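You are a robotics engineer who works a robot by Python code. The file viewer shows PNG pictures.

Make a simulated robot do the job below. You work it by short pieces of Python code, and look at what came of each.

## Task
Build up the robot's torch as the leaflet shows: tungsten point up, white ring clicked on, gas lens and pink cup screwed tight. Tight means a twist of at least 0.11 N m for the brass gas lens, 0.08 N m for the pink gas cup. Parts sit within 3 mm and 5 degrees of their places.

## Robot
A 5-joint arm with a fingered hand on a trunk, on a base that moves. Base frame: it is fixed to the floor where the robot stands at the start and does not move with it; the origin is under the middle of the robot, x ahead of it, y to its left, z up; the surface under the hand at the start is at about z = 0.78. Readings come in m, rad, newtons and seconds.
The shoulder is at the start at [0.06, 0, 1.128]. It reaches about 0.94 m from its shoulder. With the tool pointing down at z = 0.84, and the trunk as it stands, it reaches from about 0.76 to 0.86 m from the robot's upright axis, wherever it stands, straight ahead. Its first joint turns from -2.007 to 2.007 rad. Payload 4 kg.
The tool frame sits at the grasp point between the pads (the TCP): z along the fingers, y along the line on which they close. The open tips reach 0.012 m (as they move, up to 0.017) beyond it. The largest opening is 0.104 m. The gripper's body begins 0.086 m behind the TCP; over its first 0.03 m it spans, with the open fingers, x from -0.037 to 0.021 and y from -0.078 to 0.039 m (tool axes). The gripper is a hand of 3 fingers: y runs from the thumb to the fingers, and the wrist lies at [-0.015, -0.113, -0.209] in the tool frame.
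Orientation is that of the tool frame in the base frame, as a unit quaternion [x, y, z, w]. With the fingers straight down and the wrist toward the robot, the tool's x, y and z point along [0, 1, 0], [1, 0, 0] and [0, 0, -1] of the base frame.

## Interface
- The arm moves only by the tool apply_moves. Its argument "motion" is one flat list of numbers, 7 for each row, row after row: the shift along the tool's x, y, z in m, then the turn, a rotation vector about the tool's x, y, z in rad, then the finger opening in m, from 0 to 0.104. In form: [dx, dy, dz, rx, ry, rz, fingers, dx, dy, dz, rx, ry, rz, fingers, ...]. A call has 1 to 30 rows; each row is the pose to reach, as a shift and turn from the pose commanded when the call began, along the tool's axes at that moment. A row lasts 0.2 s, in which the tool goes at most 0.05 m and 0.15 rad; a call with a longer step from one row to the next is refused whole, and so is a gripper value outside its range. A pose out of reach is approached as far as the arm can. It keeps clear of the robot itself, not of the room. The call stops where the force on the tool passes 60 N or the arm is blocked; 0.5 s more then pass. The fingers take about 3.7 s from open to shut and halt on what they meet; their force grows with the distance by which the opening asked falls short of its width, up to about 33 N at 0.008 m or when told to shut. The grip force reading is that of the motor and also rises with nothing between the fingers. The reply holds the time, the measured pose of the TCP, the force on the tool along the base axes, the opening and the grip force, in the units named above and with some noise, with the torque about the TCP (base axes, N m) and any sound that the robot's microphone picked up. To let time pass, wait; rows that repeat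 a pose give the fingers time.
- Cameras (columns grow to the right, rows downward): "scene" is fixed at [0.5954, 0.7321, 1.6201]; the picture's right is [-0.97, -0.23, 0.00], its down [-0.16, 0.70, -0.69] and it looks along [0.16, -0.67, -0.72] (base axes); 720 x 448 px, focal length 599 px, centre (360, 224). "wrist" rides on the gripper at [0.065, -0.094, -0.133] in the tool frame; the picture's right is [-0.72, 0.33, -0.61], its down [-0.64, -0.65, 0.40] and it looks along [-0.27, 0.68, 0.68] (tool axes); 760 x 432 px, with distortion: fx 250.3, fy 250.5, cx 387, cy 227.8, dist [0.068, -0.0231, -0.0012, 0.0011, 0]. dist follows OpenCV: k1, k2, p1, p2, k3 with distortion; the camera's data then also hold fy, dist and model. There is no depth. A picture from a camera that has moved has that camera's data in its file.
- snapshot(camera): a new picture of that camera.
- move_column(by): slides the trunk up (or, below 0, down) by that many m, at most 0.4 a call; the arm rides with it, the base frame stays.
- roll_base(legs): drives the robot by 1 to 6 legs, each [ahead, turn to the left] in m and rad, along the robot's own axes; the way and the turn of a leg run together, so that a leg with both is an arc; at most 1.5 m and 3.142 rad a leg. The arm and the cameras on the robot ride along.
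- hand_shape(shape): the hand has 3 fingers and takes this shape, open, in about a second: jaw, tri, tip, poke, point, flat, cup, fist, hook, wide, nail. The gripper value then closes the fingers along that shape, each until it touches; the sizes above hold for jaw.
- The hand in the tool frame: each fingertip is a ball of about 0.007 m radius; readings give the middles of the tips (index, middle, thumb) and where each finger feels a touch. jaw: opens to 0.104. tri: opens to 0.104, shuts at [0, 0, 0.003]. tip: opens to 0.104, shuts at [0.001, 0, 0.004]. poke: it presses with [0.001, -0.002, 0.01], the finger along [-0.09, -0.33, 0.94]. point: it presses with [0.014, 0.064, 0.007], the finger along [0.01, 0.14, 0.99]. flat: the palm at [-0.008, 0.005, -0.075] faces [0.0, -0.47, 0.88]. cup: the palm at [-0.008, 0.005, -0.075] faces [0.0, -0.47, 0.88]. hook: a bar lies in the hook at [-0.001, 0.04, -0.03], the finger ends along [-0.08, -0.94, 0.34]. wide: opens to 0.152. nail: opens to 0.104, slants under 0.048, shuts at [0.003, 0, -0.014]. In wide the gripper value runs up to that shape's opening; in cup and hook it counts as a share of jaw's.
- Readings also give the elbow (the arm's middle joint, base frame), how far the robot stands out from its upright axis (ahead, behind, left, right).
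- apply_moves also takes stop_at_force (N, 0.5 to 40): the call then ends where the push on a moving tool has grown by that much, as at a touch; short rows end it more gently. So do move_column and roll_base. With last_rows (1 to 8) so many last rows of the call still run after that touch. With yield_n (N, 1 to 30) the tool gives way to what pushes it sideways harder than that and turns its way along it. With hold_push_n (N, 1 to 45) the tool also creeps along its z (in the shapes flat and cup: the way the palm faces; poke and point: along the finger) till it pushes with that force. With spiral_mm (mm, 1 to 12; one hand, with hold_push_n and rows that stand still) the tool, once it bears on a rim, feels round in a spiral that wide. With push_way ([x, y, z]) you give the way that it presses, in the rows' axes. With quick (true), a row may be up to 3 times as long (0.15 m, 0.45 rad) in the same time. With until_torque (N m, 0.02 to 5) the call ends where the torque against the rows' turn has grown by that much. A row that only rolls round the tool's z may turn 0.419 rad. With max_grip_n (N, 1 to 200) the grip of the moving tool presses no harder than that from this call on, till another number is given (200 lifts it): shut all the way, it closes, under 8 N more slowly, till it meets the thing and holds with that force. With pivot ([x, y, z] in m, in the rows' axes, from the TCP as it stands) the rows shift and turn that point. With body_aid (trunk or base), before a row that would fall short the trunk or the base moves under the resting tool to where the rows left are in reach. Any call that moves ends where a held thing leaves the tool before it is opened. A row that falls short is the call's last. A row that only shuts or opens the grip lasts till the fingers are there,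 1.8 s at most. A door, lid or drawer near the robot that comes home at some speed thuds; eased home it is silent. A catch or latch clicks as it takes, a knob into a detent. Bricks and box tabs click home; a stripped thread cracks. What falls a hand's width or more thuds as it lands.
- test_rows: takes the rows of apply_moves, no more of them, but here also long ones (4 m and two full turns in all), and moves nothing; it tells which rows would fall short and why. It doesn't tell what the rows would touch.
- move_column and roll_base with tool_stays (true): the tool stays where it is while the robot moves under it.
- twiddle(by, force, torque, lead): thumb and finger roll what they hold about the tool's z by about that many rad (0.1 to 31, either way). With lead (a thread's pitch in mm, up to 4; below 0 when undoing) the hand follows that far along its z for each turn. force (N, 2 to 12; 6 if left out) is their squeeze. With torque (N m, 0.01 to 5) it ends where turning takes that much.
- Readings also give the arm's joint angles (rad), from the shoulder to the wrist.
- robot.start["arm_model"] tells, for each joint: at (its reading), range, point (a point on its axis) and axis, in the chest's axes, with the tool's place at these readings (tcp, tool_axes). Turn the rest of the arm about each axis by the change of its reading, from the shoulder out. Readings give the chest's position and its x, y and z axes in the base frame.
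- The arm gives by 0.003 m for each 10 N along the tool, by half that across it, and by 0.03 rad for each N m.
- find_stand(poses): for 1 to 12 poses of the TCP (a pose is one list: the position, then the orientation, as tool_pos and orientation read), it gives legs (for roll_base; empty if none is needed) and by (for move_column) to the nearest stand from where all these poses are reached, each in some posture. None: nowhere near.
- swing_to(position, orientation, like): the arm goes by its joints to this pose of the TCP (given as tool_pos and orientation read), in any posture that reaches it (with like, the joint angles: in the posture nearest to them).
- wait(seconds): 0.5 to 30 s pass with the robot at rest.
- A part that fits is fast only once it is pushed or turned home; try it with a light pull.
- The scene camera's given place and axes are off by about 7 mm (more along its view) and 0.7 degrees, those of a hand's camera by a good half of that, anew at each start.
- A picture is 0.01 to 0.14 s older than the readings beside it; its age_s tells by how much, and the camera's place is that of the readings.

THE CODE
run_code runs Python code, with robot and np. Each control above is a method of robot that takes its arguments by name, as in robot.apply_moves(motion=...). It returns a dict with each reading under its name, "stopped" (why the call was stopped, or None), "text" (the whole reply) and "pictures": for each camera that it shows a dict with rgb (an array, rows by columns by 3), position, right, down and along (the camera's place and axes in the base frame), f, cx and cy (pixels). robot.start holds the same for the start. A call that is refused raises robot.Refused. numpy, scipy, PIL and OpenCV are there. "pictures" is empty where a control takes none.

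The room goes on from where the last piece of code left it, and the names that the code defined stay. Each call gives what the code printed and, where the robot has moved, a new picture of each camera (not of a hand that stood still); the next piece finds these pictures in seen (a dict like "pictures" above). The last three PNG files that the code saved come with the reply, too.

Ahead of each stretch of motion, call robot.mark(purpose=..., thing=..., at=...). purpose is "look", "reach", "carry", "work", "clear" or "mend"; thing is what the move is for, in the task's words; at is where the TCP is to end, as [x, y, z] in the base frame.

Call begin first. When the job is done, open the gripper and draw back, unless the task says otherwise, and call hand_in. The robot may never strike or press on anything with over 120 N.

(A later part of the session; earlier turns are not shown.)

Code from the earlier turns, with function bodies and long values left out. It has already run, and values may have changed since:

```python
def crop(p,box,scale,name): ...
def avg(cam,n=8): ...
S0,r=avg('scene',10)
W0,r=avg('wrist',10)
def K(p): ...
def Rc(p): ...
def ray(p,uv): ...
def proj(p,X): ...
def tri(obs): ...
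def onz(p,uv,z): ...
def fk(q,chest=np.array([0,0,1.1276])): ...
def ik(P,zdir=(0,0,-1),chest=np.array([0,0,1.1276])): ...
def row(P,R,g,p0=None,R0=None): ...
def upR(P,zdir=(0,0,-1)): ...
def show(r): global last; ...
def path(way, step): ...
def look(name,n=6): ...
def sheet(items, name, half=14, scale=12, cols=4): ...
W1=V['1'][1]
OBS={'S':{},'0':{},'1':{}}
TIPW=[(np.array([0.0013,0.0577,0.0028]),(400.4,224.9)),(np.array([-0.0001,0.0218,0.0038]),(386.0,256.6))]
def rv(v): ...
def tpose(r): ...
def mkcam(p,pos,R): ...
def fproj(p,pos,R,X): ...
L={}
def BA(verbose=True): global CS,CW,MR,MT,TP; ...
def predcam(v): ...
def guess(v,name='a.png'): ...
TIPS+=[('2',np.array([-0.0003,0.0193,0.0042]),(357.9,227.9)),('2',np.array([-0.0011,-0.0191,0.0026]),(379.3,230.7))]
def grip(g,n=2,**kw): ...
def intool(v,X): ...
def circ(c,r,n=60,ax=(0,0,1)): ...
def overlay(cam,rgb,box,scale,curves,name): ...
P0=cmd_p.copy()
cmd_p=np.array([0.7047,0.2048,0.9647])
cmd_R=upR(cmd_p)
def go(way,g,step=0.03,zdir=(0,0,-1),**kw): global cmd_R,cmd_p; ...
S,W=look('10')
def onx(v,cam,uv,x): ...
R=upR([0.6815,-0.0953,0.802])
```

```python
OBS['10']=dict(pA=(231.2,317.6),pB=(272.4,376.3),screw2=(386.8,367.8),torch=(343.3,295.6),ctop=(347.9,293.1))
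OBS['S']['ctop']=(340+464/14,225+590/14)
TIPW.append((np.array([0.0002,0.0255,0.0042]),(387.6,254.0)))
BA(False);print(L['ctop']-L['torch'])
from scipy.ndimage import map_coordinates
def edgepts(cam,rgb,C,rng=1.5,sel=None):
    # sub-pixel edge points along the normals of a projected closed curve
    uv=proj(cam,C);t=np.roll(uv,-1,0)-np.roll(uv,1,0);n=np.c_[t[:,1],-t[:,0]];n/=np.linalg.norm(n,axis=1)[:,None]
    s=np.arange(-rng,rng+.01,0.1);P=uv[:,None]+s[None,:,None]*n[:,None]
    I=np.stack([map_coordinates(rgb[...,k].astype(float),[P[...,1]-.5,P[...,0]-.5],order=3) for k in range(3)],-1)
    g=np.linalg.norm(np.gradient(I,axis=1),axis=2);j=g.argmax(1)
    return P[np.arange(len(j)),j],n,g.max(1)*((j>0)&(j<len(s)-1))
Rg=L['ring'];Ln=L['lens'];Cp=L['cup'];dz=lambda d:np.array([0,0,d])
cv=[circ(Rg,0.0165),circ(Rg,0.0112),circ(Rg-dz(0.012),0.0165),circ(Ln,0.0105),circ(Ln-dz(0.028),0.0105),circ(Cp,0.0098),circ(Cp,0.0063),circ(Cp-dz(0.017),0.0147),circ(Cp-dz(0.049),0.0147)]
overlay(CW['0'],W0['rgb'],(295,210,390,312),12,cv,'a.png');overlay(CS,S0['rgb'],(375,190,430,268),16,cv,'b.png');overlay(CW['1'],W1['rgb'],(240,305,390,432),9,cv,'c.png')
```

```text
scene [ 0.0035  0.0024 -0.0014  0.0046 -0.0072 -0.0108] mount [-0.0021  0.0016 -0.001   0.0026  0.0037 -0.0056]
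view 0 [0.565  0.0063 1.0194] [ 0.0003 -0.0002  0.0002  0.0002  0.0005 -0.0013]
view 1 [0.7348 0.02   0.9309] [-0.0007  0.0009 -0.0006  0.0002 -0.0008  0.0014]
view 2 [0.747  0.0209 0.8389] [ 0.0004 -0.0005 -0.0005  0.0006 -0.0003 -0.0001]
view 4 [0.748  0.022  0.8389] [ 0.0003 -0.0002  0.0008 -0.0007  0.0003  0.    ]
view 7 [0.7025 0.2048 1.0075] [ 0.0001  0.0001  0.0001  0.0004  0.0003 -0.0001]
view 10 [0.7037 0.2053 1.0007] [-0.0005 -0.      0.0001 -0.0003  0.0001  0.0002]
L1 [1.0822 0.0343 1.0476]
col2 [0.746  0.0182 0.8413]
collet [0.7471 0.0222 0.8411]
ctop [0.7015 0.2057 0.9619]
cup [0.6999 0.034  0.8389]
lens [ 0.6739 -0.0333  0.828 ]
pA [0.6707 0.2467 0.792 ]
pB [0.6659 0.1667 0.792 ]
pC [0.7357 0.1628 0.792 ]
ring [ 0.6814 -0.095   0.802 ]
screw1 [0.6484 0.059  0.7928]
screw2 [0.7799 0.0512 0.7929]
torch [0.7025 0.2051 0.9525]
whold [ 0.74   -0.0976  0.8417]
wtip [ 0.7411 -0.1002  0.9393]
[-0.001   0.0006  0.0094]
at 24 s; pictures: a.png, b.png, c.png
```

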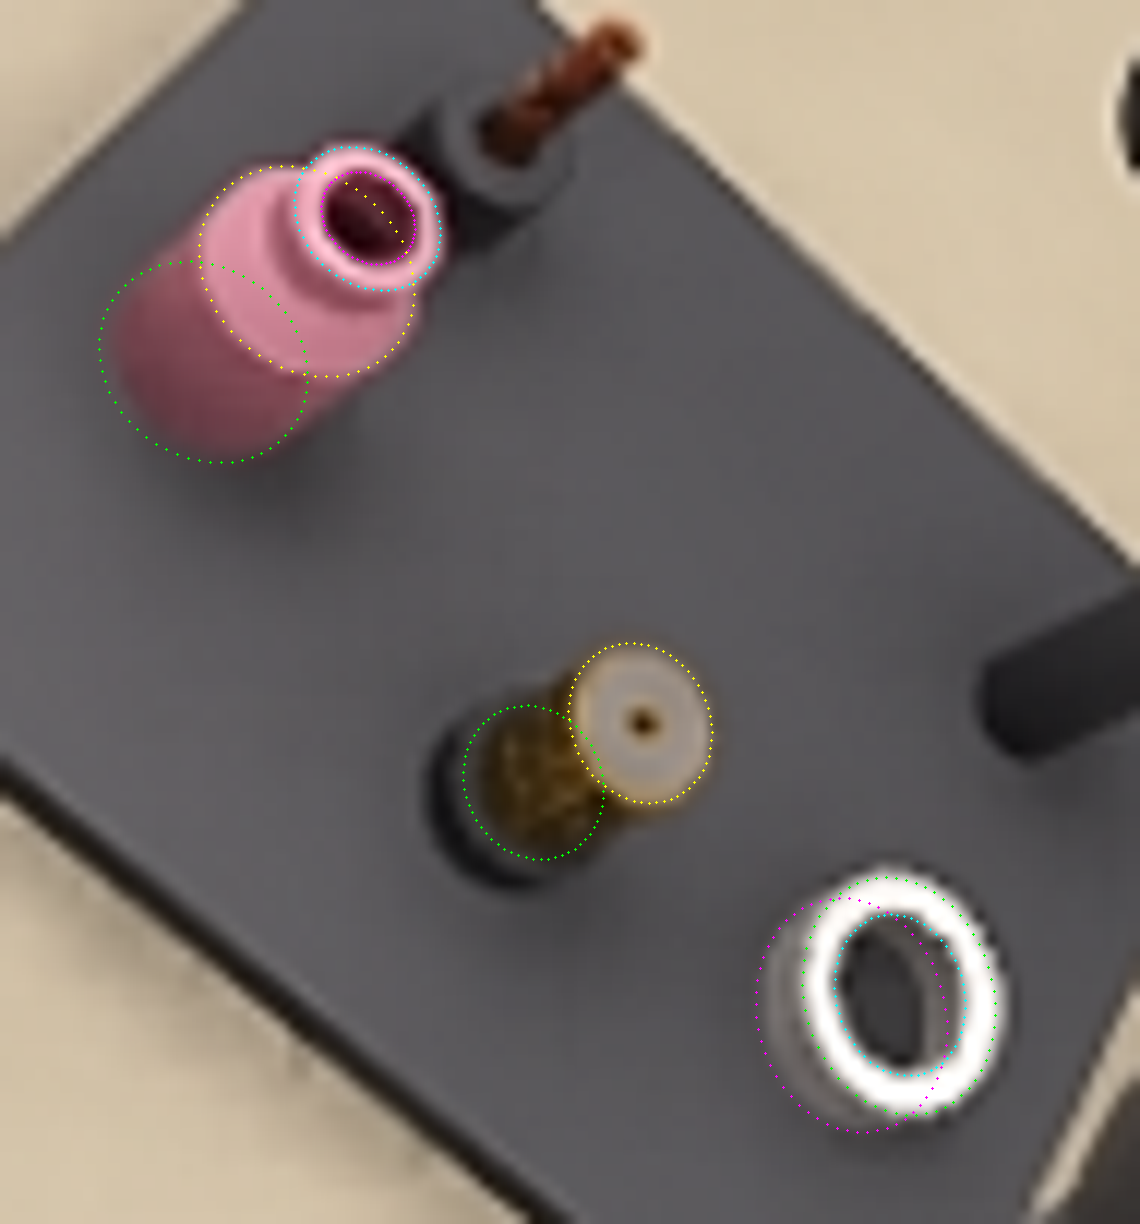

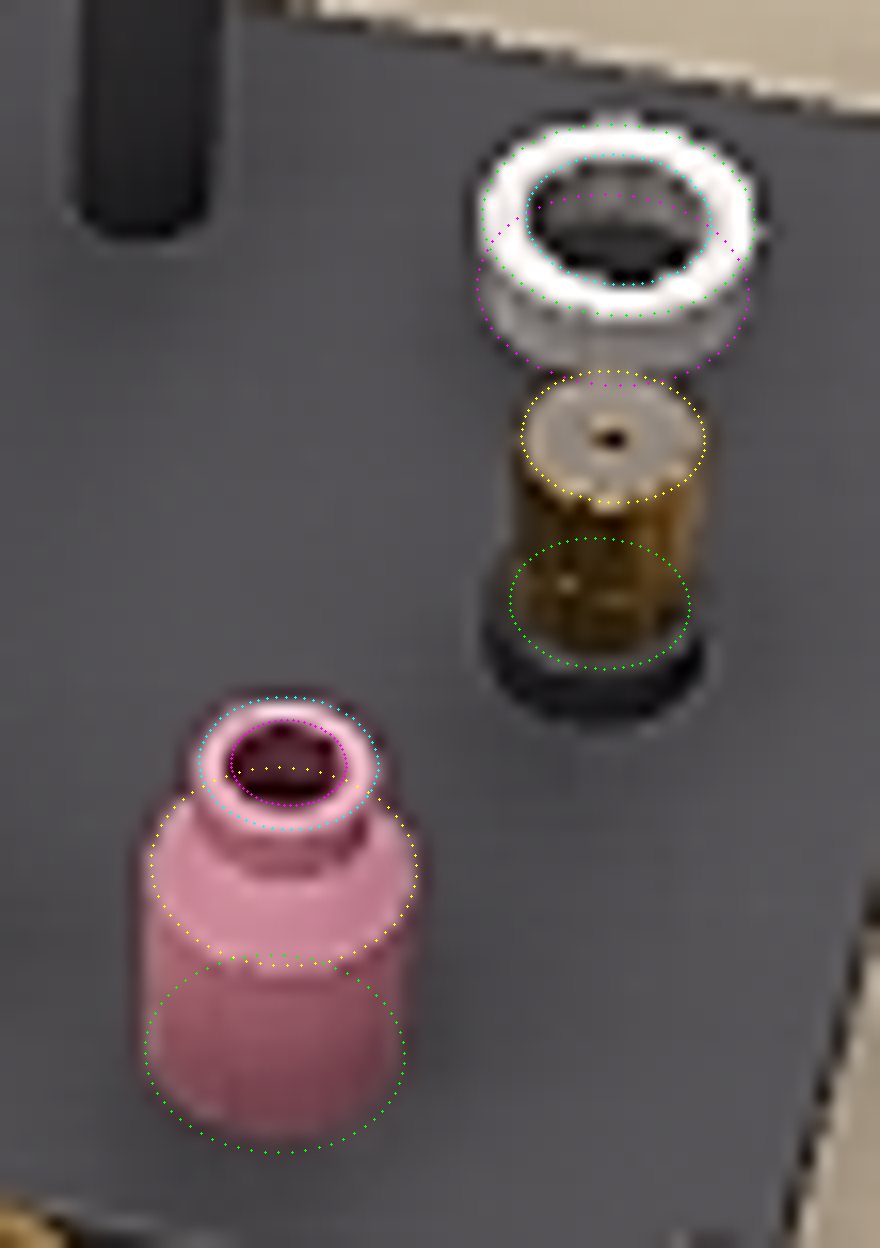

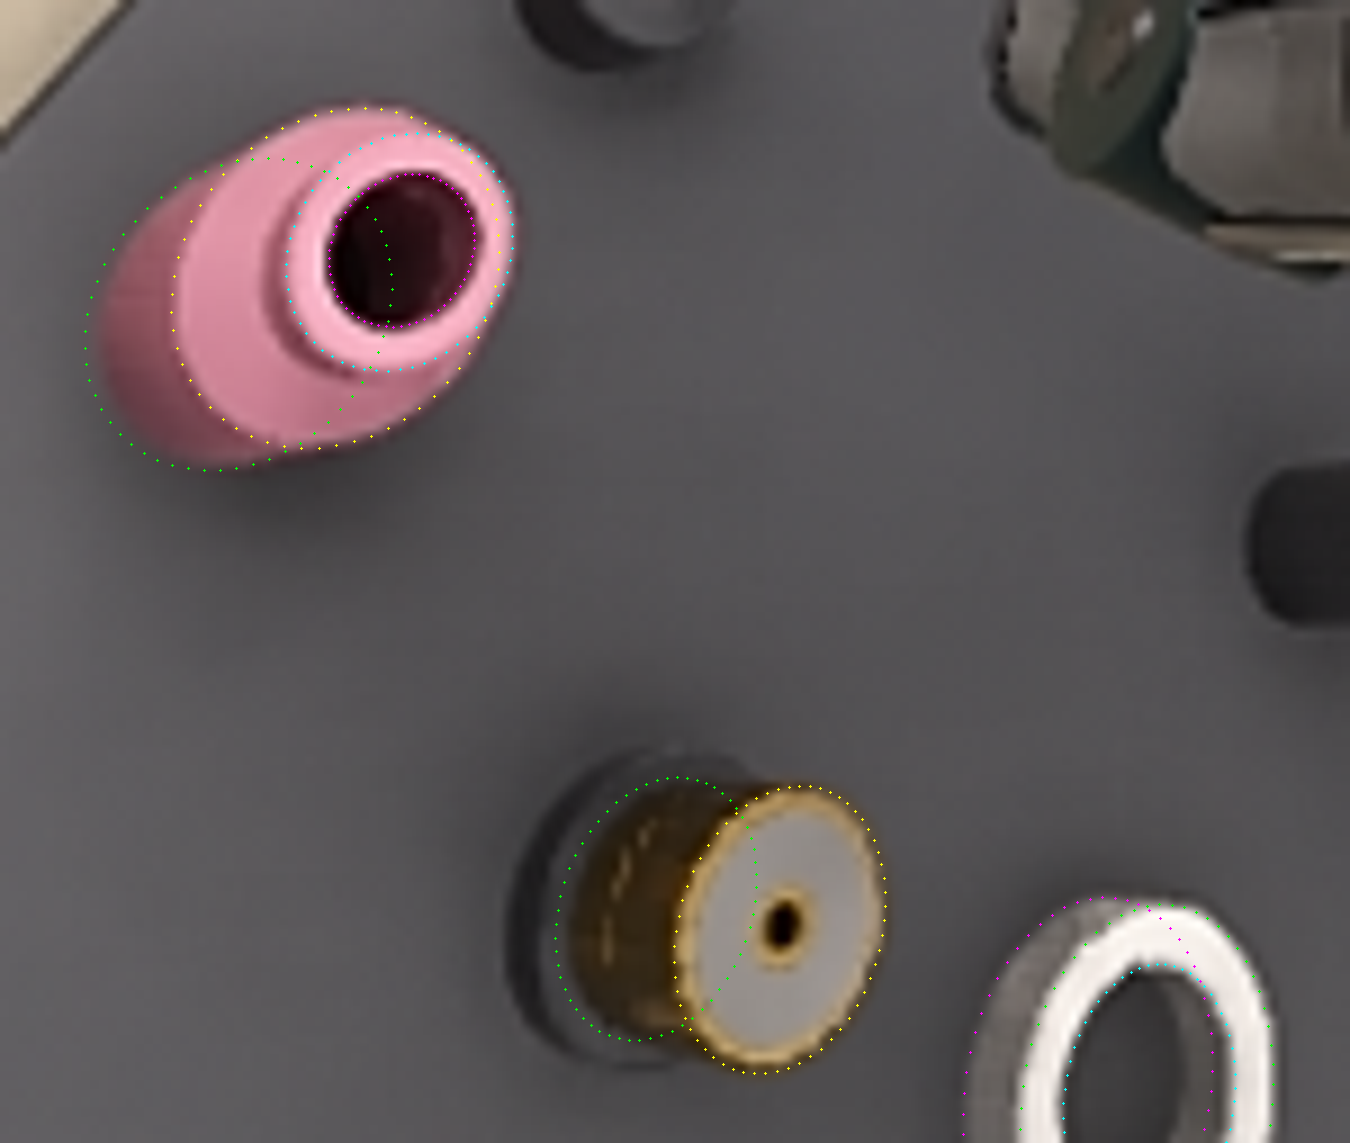

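```python
def pitched(P,deg,roll=0):
    R=upR(P);return R[:,2]+np.tan(np.radians(deg))*R[:,1]+np.tan(np.radians(roll))*R[:,0]
robot.mark(purpose='reach',thing='white ring',at=[0.6814,-0.095,0.8035])
zr=pitched(L['ring'],2)
r=go([[0.68,0.06,0.99],[0.667,-0.092,0.89],[0.676,-0.0942,0.824]],0.042,step=0.03,zdir=zr)
S,W=look('11')
G=guess('11')
crop(W,(300,170,480,350),7,'b.png');crop(S,(370,135,450,225),12,'c.png')
```

```text
time_s: 27.6 | tool_pos: [0.6756, -0.0944, 0.8242] | wrist_force: [-0.1, 0.2, 0.6] | ft_torque: [0.01, -0.03, -0.02] | finger_gap: 0.0405 | grip_force: 0.1 | shape: tip | fingertips: [[0.0005, 0.0276, 0.004], [-0.0089, -0.0042, -0.0474], [0.0001, -0.0273, 0.0034]] | joint angles: [0.176, 0.888, 0.0, 1.71, 0.0, -0.138, -0.002] | joints allow a turn about the tool's z of: [0.0, 0.0] | chest position: [0.0011, 0.0, 1.1277]
   z axis [ 0.0351 -0.0045 -0.9994] yaw -10.14 cmd [ 0.676  -0.0942  0.824 ] stopped None
at 28 s; pictures: scene, wrist, a.png, b.png, c.png
```

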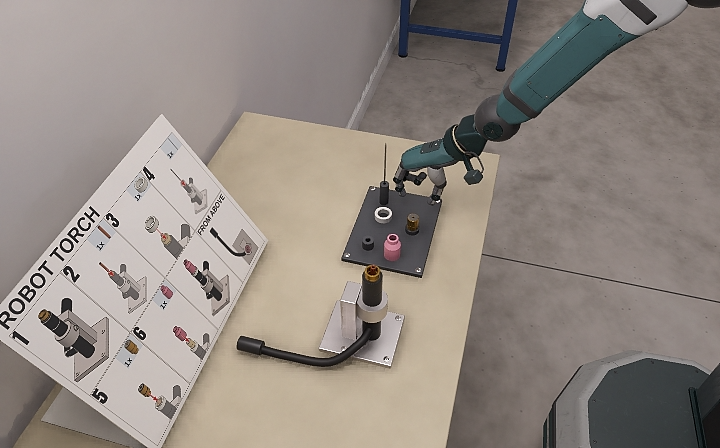

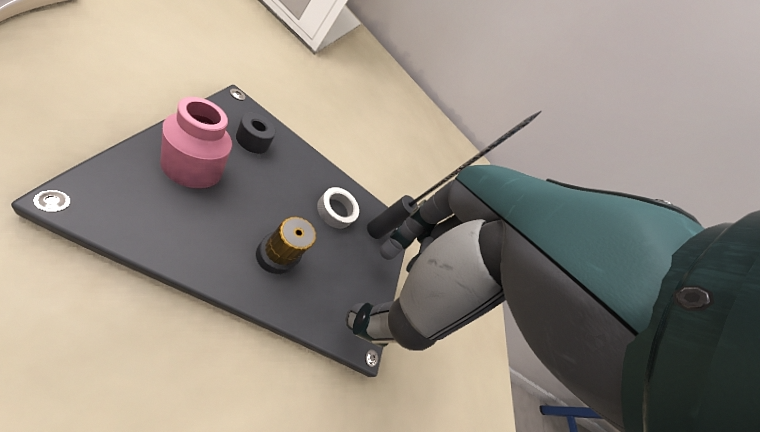

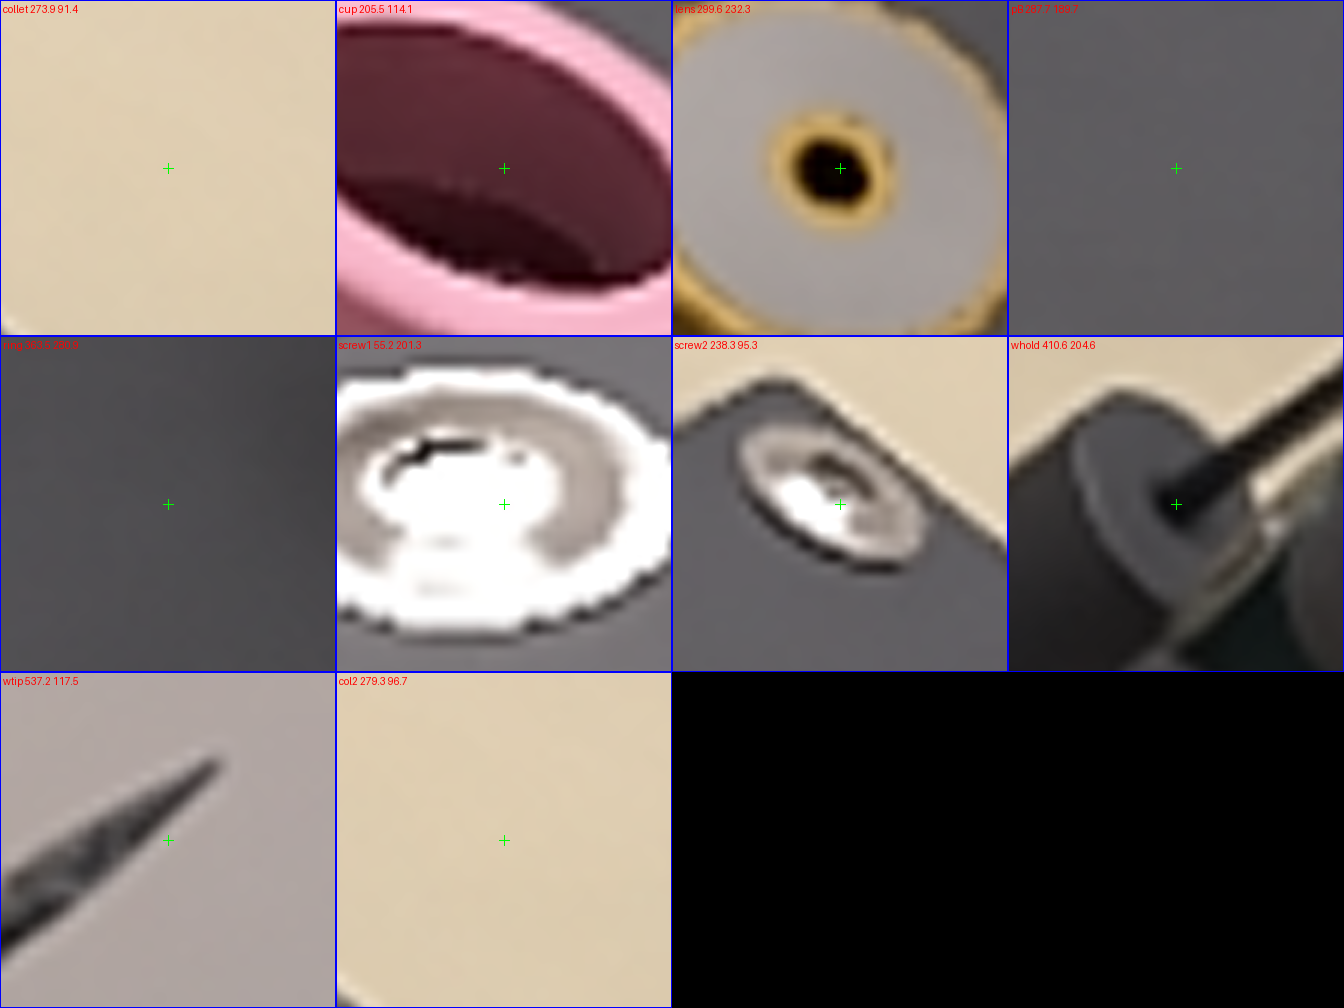

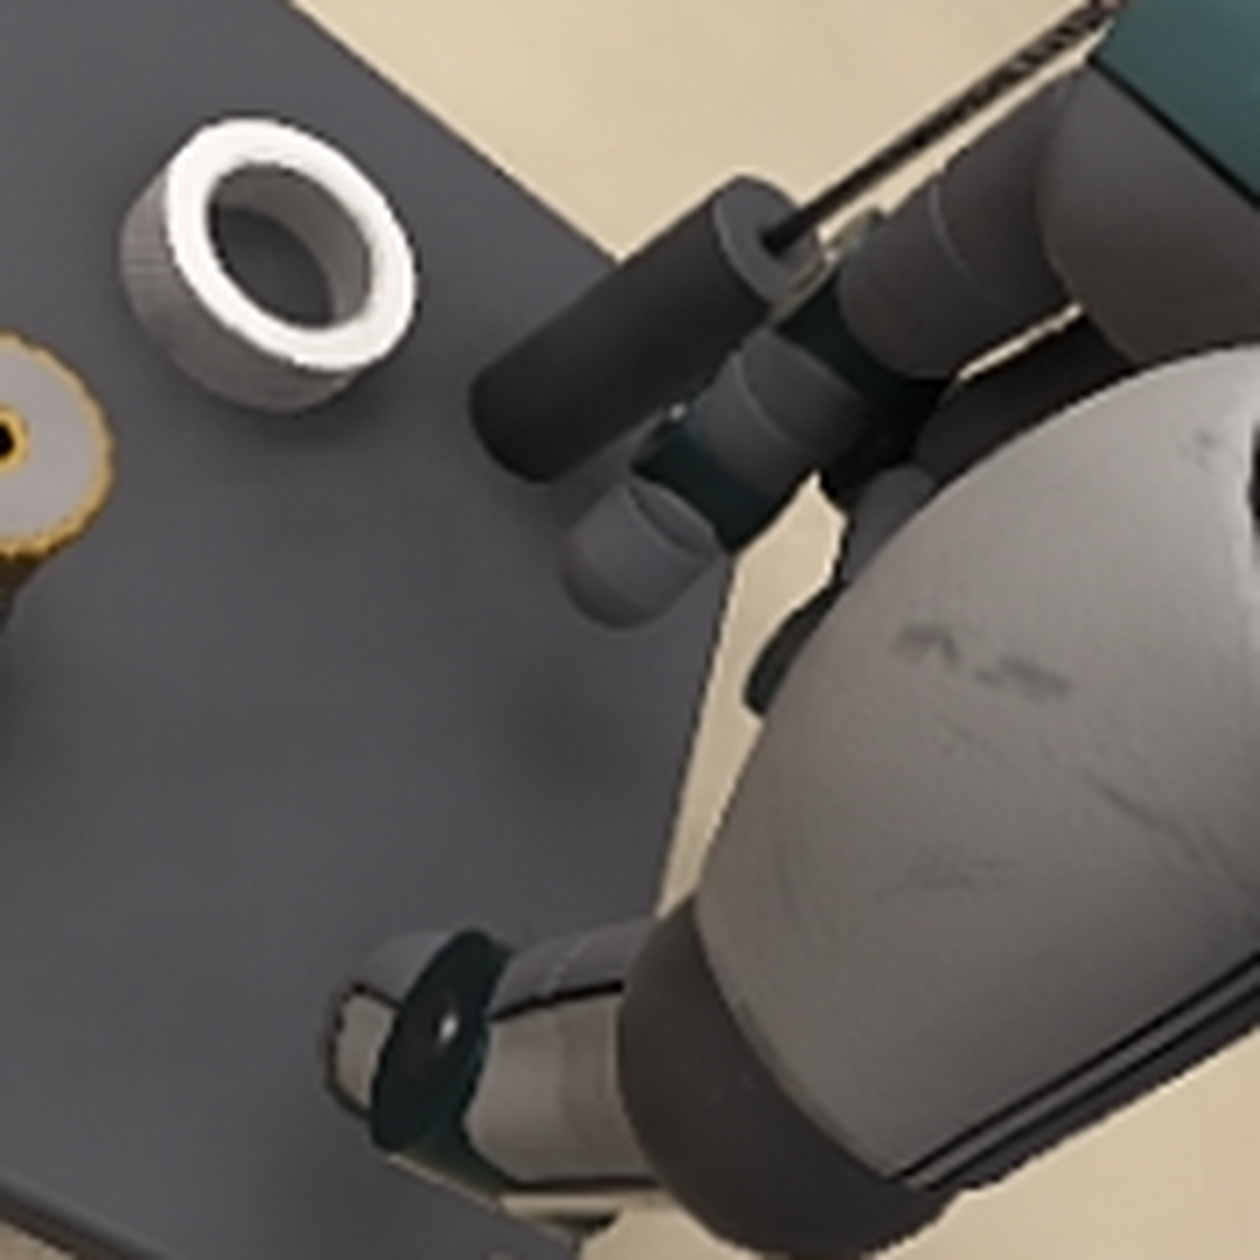

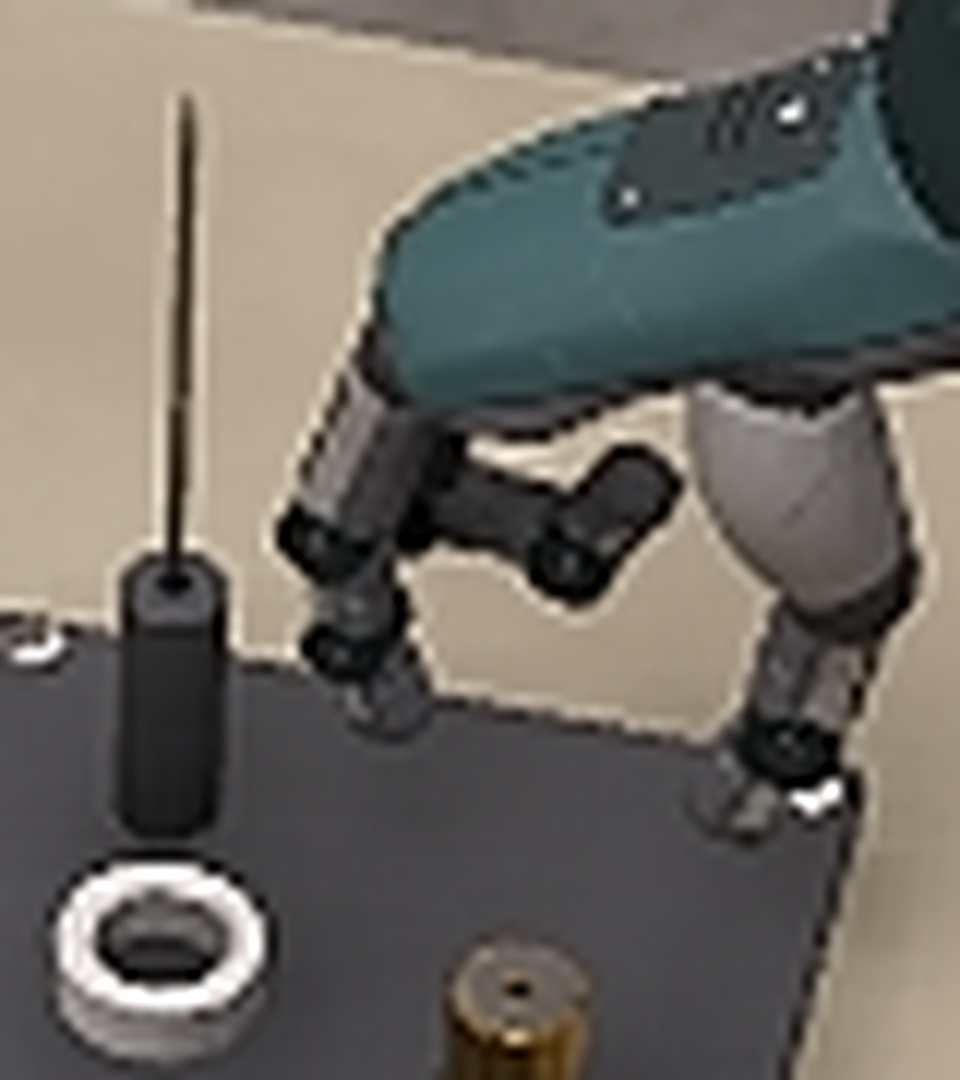

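```python
OBS['11']=dict(cup=(204.3,113.2),lens=(299.0,232.7),screw1=(52.0,200.8),screw2=(237.6,94.4),whold=(410.4,204.4),wtip=(541.6,111.0),ring2=(341.6,204.9))
OBS['S']['ring2']=(383.5,213.1)
TIPS+=[('11',np.array([0.0005,0.0276,0.004]),(370+393/12,135+700/12))]
L['ring2']=tri([(CS,OBS['S']['ring2']),(predcam('11'),OBS['11']['ring2'])])[0]
RAD=dict(cup=0.0063,screw1=0.005,screw2=0.005,pA=0.005,pB=0.005,pC=0.005,torch=0.0095,ring=0.014,ring2=0.014)
def debias(v):
    c=predcam(v)
    for n in OBS[v]:
        if n in RAD:
            uv=proj(c,circ(L[n],RAD[n],200));b=(uv.max(0)+uv.min(0))/2-proj(c,L[n])[0]
            OBS[v][n]=tuple(np.array(OBS[v][n])-b)
for v in OBS:
    if v!='S': debias(v)
BA()
Rg=L['ring2'];R=upR(Rg)
for n in('whold','lens','cup','collet'): print(n,R.T@(L[n]-Rg))
cv=[circ(Rg,0.0165),circ(Rg,0.011),circ(Rg-dz(0.011),0.0165),circ(Rg-dz(0.011),0.011),circ(L['lens'],0.0105),circ(L['lens']-dz(0.026),0.0105),circ(L['lens']-dz(0.036),0.0135),circ(L['lens']-dz(0.03),0.0135)]
overlay(CW['11'],W['rgb'],(245,175,375,285),10,cv,'a.png')
Cp=L['cup'];overlay(CW['11'],W['rgb'],(150,85,285,200),9,[circ(Cp,0.0098),circ(Cp,0.0063),circ(Cp-dz(0.017),0.0147),circ(Cp-dz(0.047),0.0147)],'b.png')
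```

```text
S collet(-0.2,0.2) cup(-0.0,-0.1) lens(0.2,-0.1) ring(0.0,0.0) whold(0.2,0.1) screw1(-0.1,-0.1) screw2(-0.4,-0.1) torch(0.0,0.1) pA(-0.1,0.0) pB(-0.0,-0.2) L1(-0.0,0.0) wtip(0.4,0.1) col2(0.0,0.1) ctop(0.0,0.1) ring2(-0.0,-0.1) rms 0.14
0 collet(-0.4,-0.1) cup(0.2,0.1) lens(-0.1,0.2) ring(0.0,-0.0) whold(0.1,-0.1) screw1(0.3,0.1) screw2(0.0,0.2) torch(0.0,-0.0) pA(-0.2,-0.2) pB(0.0,-0.2) pC(0.5,-0.1) L1(-0.2,0.1) rms 0.19
1 pB(0.2,0.2) pC(-0.4,0.1) screw1(-0.0,-0.1) L1(0.2,-0.0) collet(-0.1,-0.0) screw2(-0.3,0.2) cup(0.1,-0.0) lens(-0.1,-0.1) whold(-0.3,0.1) wtip(0.3,-0.1) rms 0.18
2 collet(0.3,0.1) cup(-0.0,-0.1) pC(-0.1,0.0) screw1(-0.0,-0.1) screw2(0.1,0.0) whold(-0.2,-0.0) rms 0.11
4 cup(-0.0,0.0) pC(0.2,-0.1) screw1(-0.1,0.1) screw2(-0.2,-0.0) whold(0.1,-0.1) col2(0.0,-0.0) rms 0.10
7 pA(0.1,0.1) pB(-0.4,-0.1) screw2(0.1,-0.0) torch(0.1,0.0) rms 0.16
10 pA(0.1,0.1) pB(-0.3,-0.1) screw2(0.2,-0.0) torch(-0.0,0.1) ctop(0.0,-0.0) rms 0.12
11 cup(-0.1,0.0) lens(0.1,-0.0) screw1(0.0,0.0) screw2(0.0,-0.0) whold(0.3,0.0) wtip(-0.2,-0.0) ring2(-0.0,0.0) rms 0.10
tipw [-0.618  -0.1386]
tipw [0.17  0.486]
tipw [ 0.3772 -0.1339]
tipw [0.2401 0.3644]
tipw [-0.4212 -0.5205]
tips [-0.222  -0.2882]
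tips [-0.2296 -0.225 ]
tips [0.0308 0.1689]
tips [ 0.4881 -0.3453]
tips [-0.0973  0.3302]
tips [-0.3477 -0.2857]
tips [0.1632 0.4122]
scene [ 0.0048  0.0024 -0.0022  0.0041 -0.0071 -0.0128] mount [-0.0019  0.0016 -0.001   0.0027  0.0032 -0.0049]
view 0 [0.565  0.0065 1.0194] [ 0.0003 -0.      0.0002  0.0006  0.0002 -0.0014]
view 1 [0.7346 0.0201 0.9312] [-0.0009  0.001  -0.0003  0.0001 -0.0005  0.0012]
view 2 [0.7468 0.0209 0.8391] [ 0.0002 -0.0005 -0.0003  0.0009 -0.0002 -0.0002]
view 4 [0.7478 0.022  0.8391] [ 0.0001 -0.0002  0.001  -0.0004  0.0004 -0.0001]
view 7 [0.7025 0.2048 1.0075] [ 0.0001  0.0001  0.0001  0.0006  0.0002 -0.0002]
view 10 [0.7037 0.2053 1.0006] [-0.0005 -0.      0.     -0.0001 -0.      0.    ]
view 11 [ 0.6762 -0.0946  0.8237] [ 0.0006 -0.0002 -0.0005 -0.0012  0.0003  0.0006]
L1 [1.0814 0.0342 1.0479]
col2 [0.7457 0.0183 0.8417]
collet [0.7469 0.0223 0.8413]
ctop [0.7016 0.2056 0.9618]
cup [0.7   0.034 0.839]
lens [ 0.6737 -0.0333  0.8281]
pA [0.6708 0.2467 0.7922]
pB [0.6659 0.1668 0.7922]
pC [0.7357 0.1627 0.7922]
ring [ 0.6811 -0.0946  0.8028]
ring2 [ 0.7332 -0.0562  0.804 ]
screw1 [0.6484 0.0591 0.7931]
screw2 [0.7797 0.0512 0.7931]
torch [0.7028 0.205  0.9526]
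whold [ 0.7395 -0.097   0.8423]
wtip [ 0.7393 -0.0971  0.942 ]
whold [-0.0399  0.0105 -0.0382]
lens [ 0.0165 -0.0617 -0.0241]
cup [ 0.0862 -0.0425 -0.0349]
collet [ 0.0795  0.0054 -0.0373]
at 28 s; pictures: a.png, b.png
```

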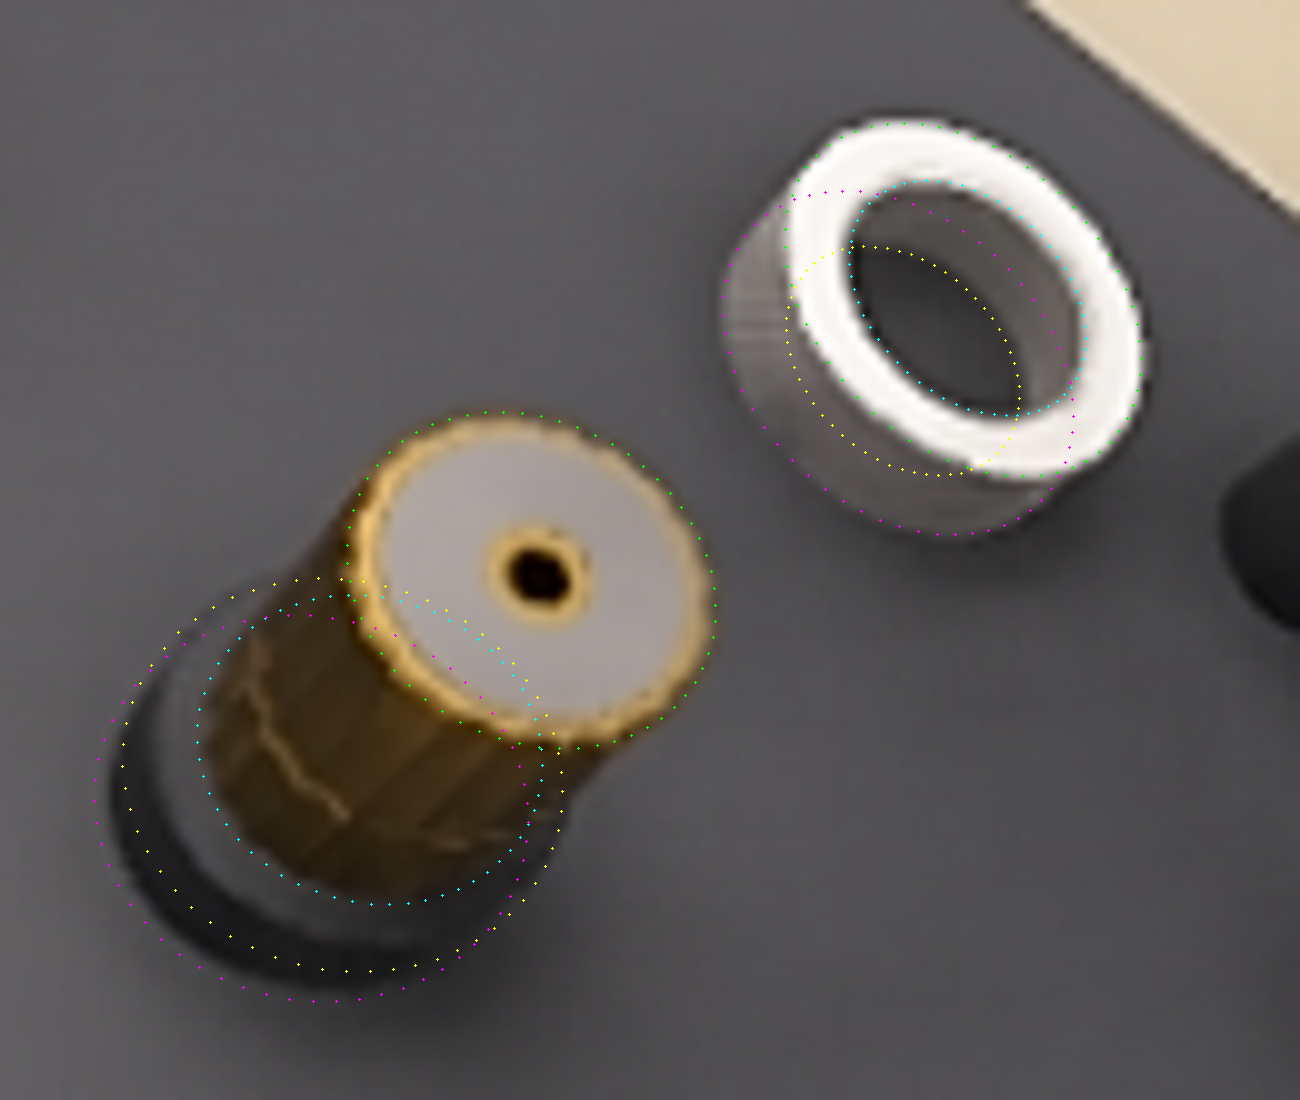

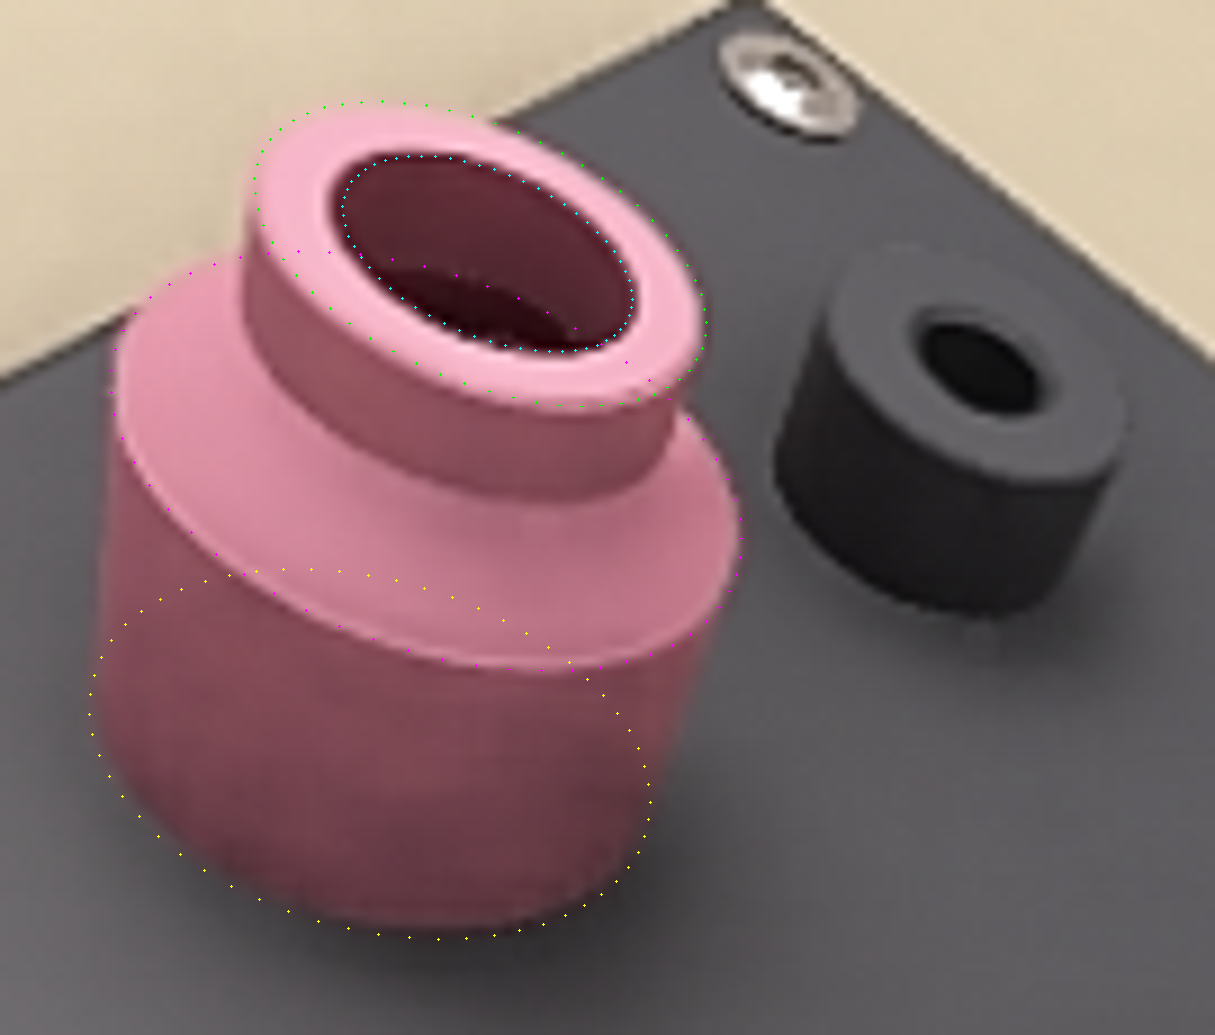

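```python
robot.mark(purpose='reach',thing='white ring',at=[0.7335,-0.0563,0.804])
zr=pitched(Rg,2,-1.5)
r=go([[0.671,-0.047,0.853],[0.733,-0.053,0.848],[0.7336,-0.0563,0.820]],0.042,step=0.015,zdir=zr)
S,W=look('12')
c=predcam('12');print(proj(c,Rg))
overlay(c,W['rgb'],(300,220,440,350),9,[circ(Rg,0.0165),circ(Rg,0.011)],'b.png');crop(S,(345,135,435,235),10,'c.png')
```

```text
time_s: 30.3 | tool_pos: [0.732, -0.0563, 0.8199] | wrist_force: [0.0, 0.1, 0.4] | ft_torque: [0.01, -0.04, 0.03] | finger_gap: 0.0405 | grip_force: 0.0 | shape: tip | fingertips: [[0.0005, 0.0276, 0.004], [-0.0089, -0.0042, -0.0474], [0.0001, -0.0273, 0.0034]] | joint angles: [0.105, 1.0, 0.0, 1.471, 0.0, -0.01, -0.04] | joints allow a turn about the tool's z of: [0.0, 0.0] | chest position: [0.0009, 0.0001, 1.1276]
   z axis [ 0.0315 -0.028  -0.9991] yaw -4.11 cmd [ 0.7336 -0.0563  0.82  ] stopped None
[[365.7461 283.1738]]
at 30 s; pictures: scene, wrist, b.png, c.png
```

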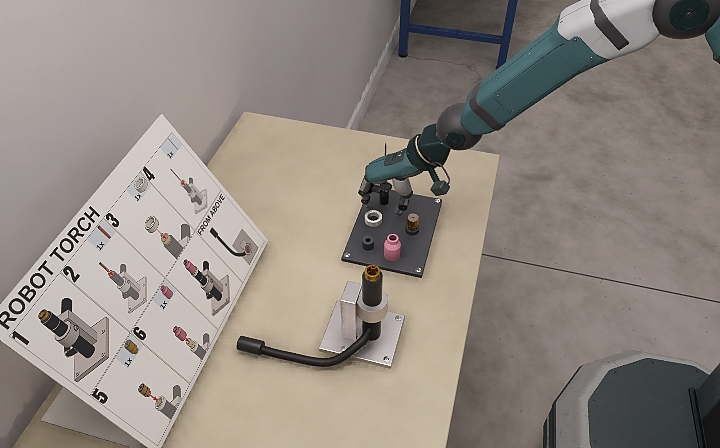

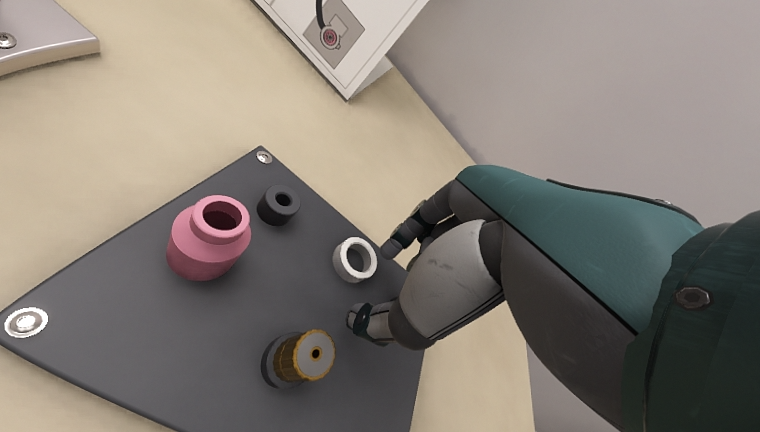

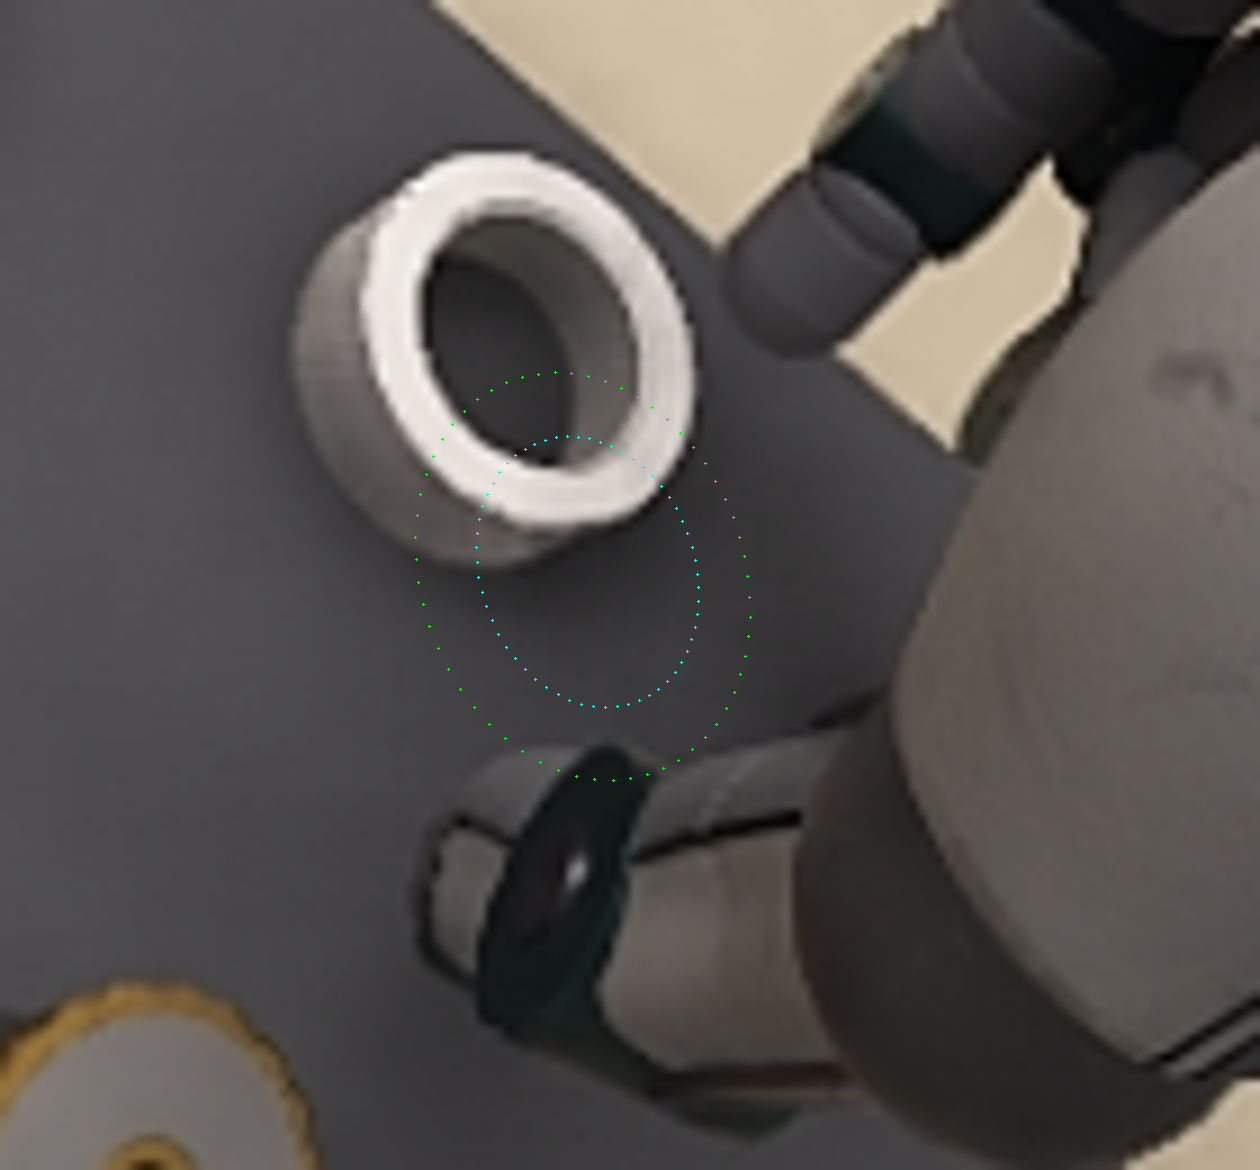

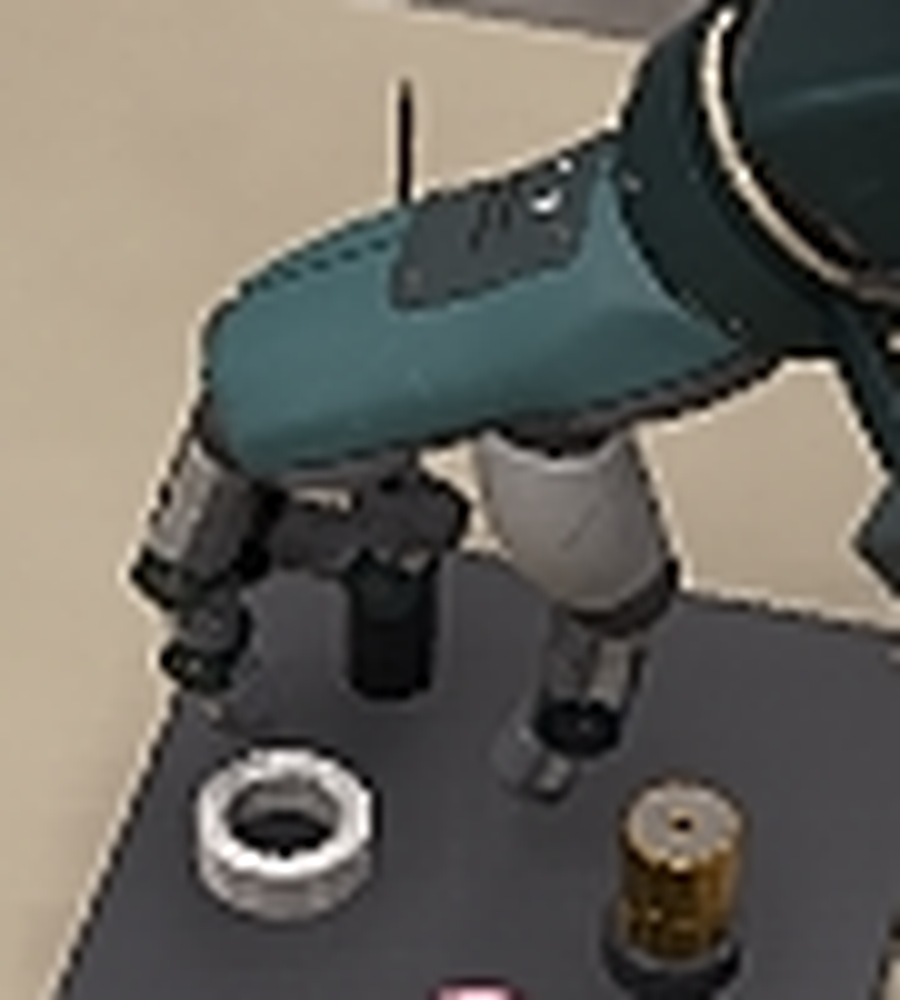

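```python
r=robot.wait(seconds=1.0);show(r)
S,W=look('13')
G=guess('13');print(G)
c=predcam('13')
X,e=tri([(CS,(373.6,216.2)),(c,(300+530/9,220+338/9))]);print(X,e)
overlay(c,W['rgb'],(300,220,440,350),9,[circ(X,0.0165),circ(X,0.011)],'b.png');crop(S,(345,135,435,235),10,'c.png')
```

```text
time_s: 31.3 | tool_pos: [0.7325, -0.0563, 0.8198] | wrist_force: [-0.9, -0.2, 0.9] | mean force: [0.06, 0.14, -0.05] | ft_torque: [0.01, 0.0, 0.01] | finger_gap: 0.0405 | grip_force: 0.1 | shape: tip | fingertips: [[0.0005, 0.0276, 0.004], [-0.0089, -0.0042, -0.0474], [0.0001, -0.0273, 0.0034]] | joint angles: [0.105, 1.002, 0.0, 1.47, 0.0, -0.009, -0.04] | chest position: [0.001, 0.0001, 1.1276]
   z axis [ 0.0315 -0.028  -0.9991] yaw -4.11 cmd [ 0.7336 -0.0563  0.82  ] stopped None
{'collet': array([306.6949, 171.4501]), 'cup': array([226.8677, 214.3598]), 'lens': array([317.937 , 351.5324]), 'pB': array([490.8039, 247.0459]), 'pC': array([ 6.5419, 39.9665]), 'ring': array([383.8237, 387.2448]), 'screw1': array([ 31.0521, 319.9662]), 'screw2': array([265.9319, 156.7625]), 'whold': array([444.683 , 293.1087]), 'wtip': array([633.4415, 238.7299]), 'col2': array([311.8444, 177.159 ]), 'ring2': array([365.6077, 283.7144])}
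[ 0.7497 -0.044   0.8032] [np.float64(0.0007096506711447349), np.float64(0.000709650671144676)]
at 31 s; pictures: scene, wrist, a.png, b.png, c.png
```

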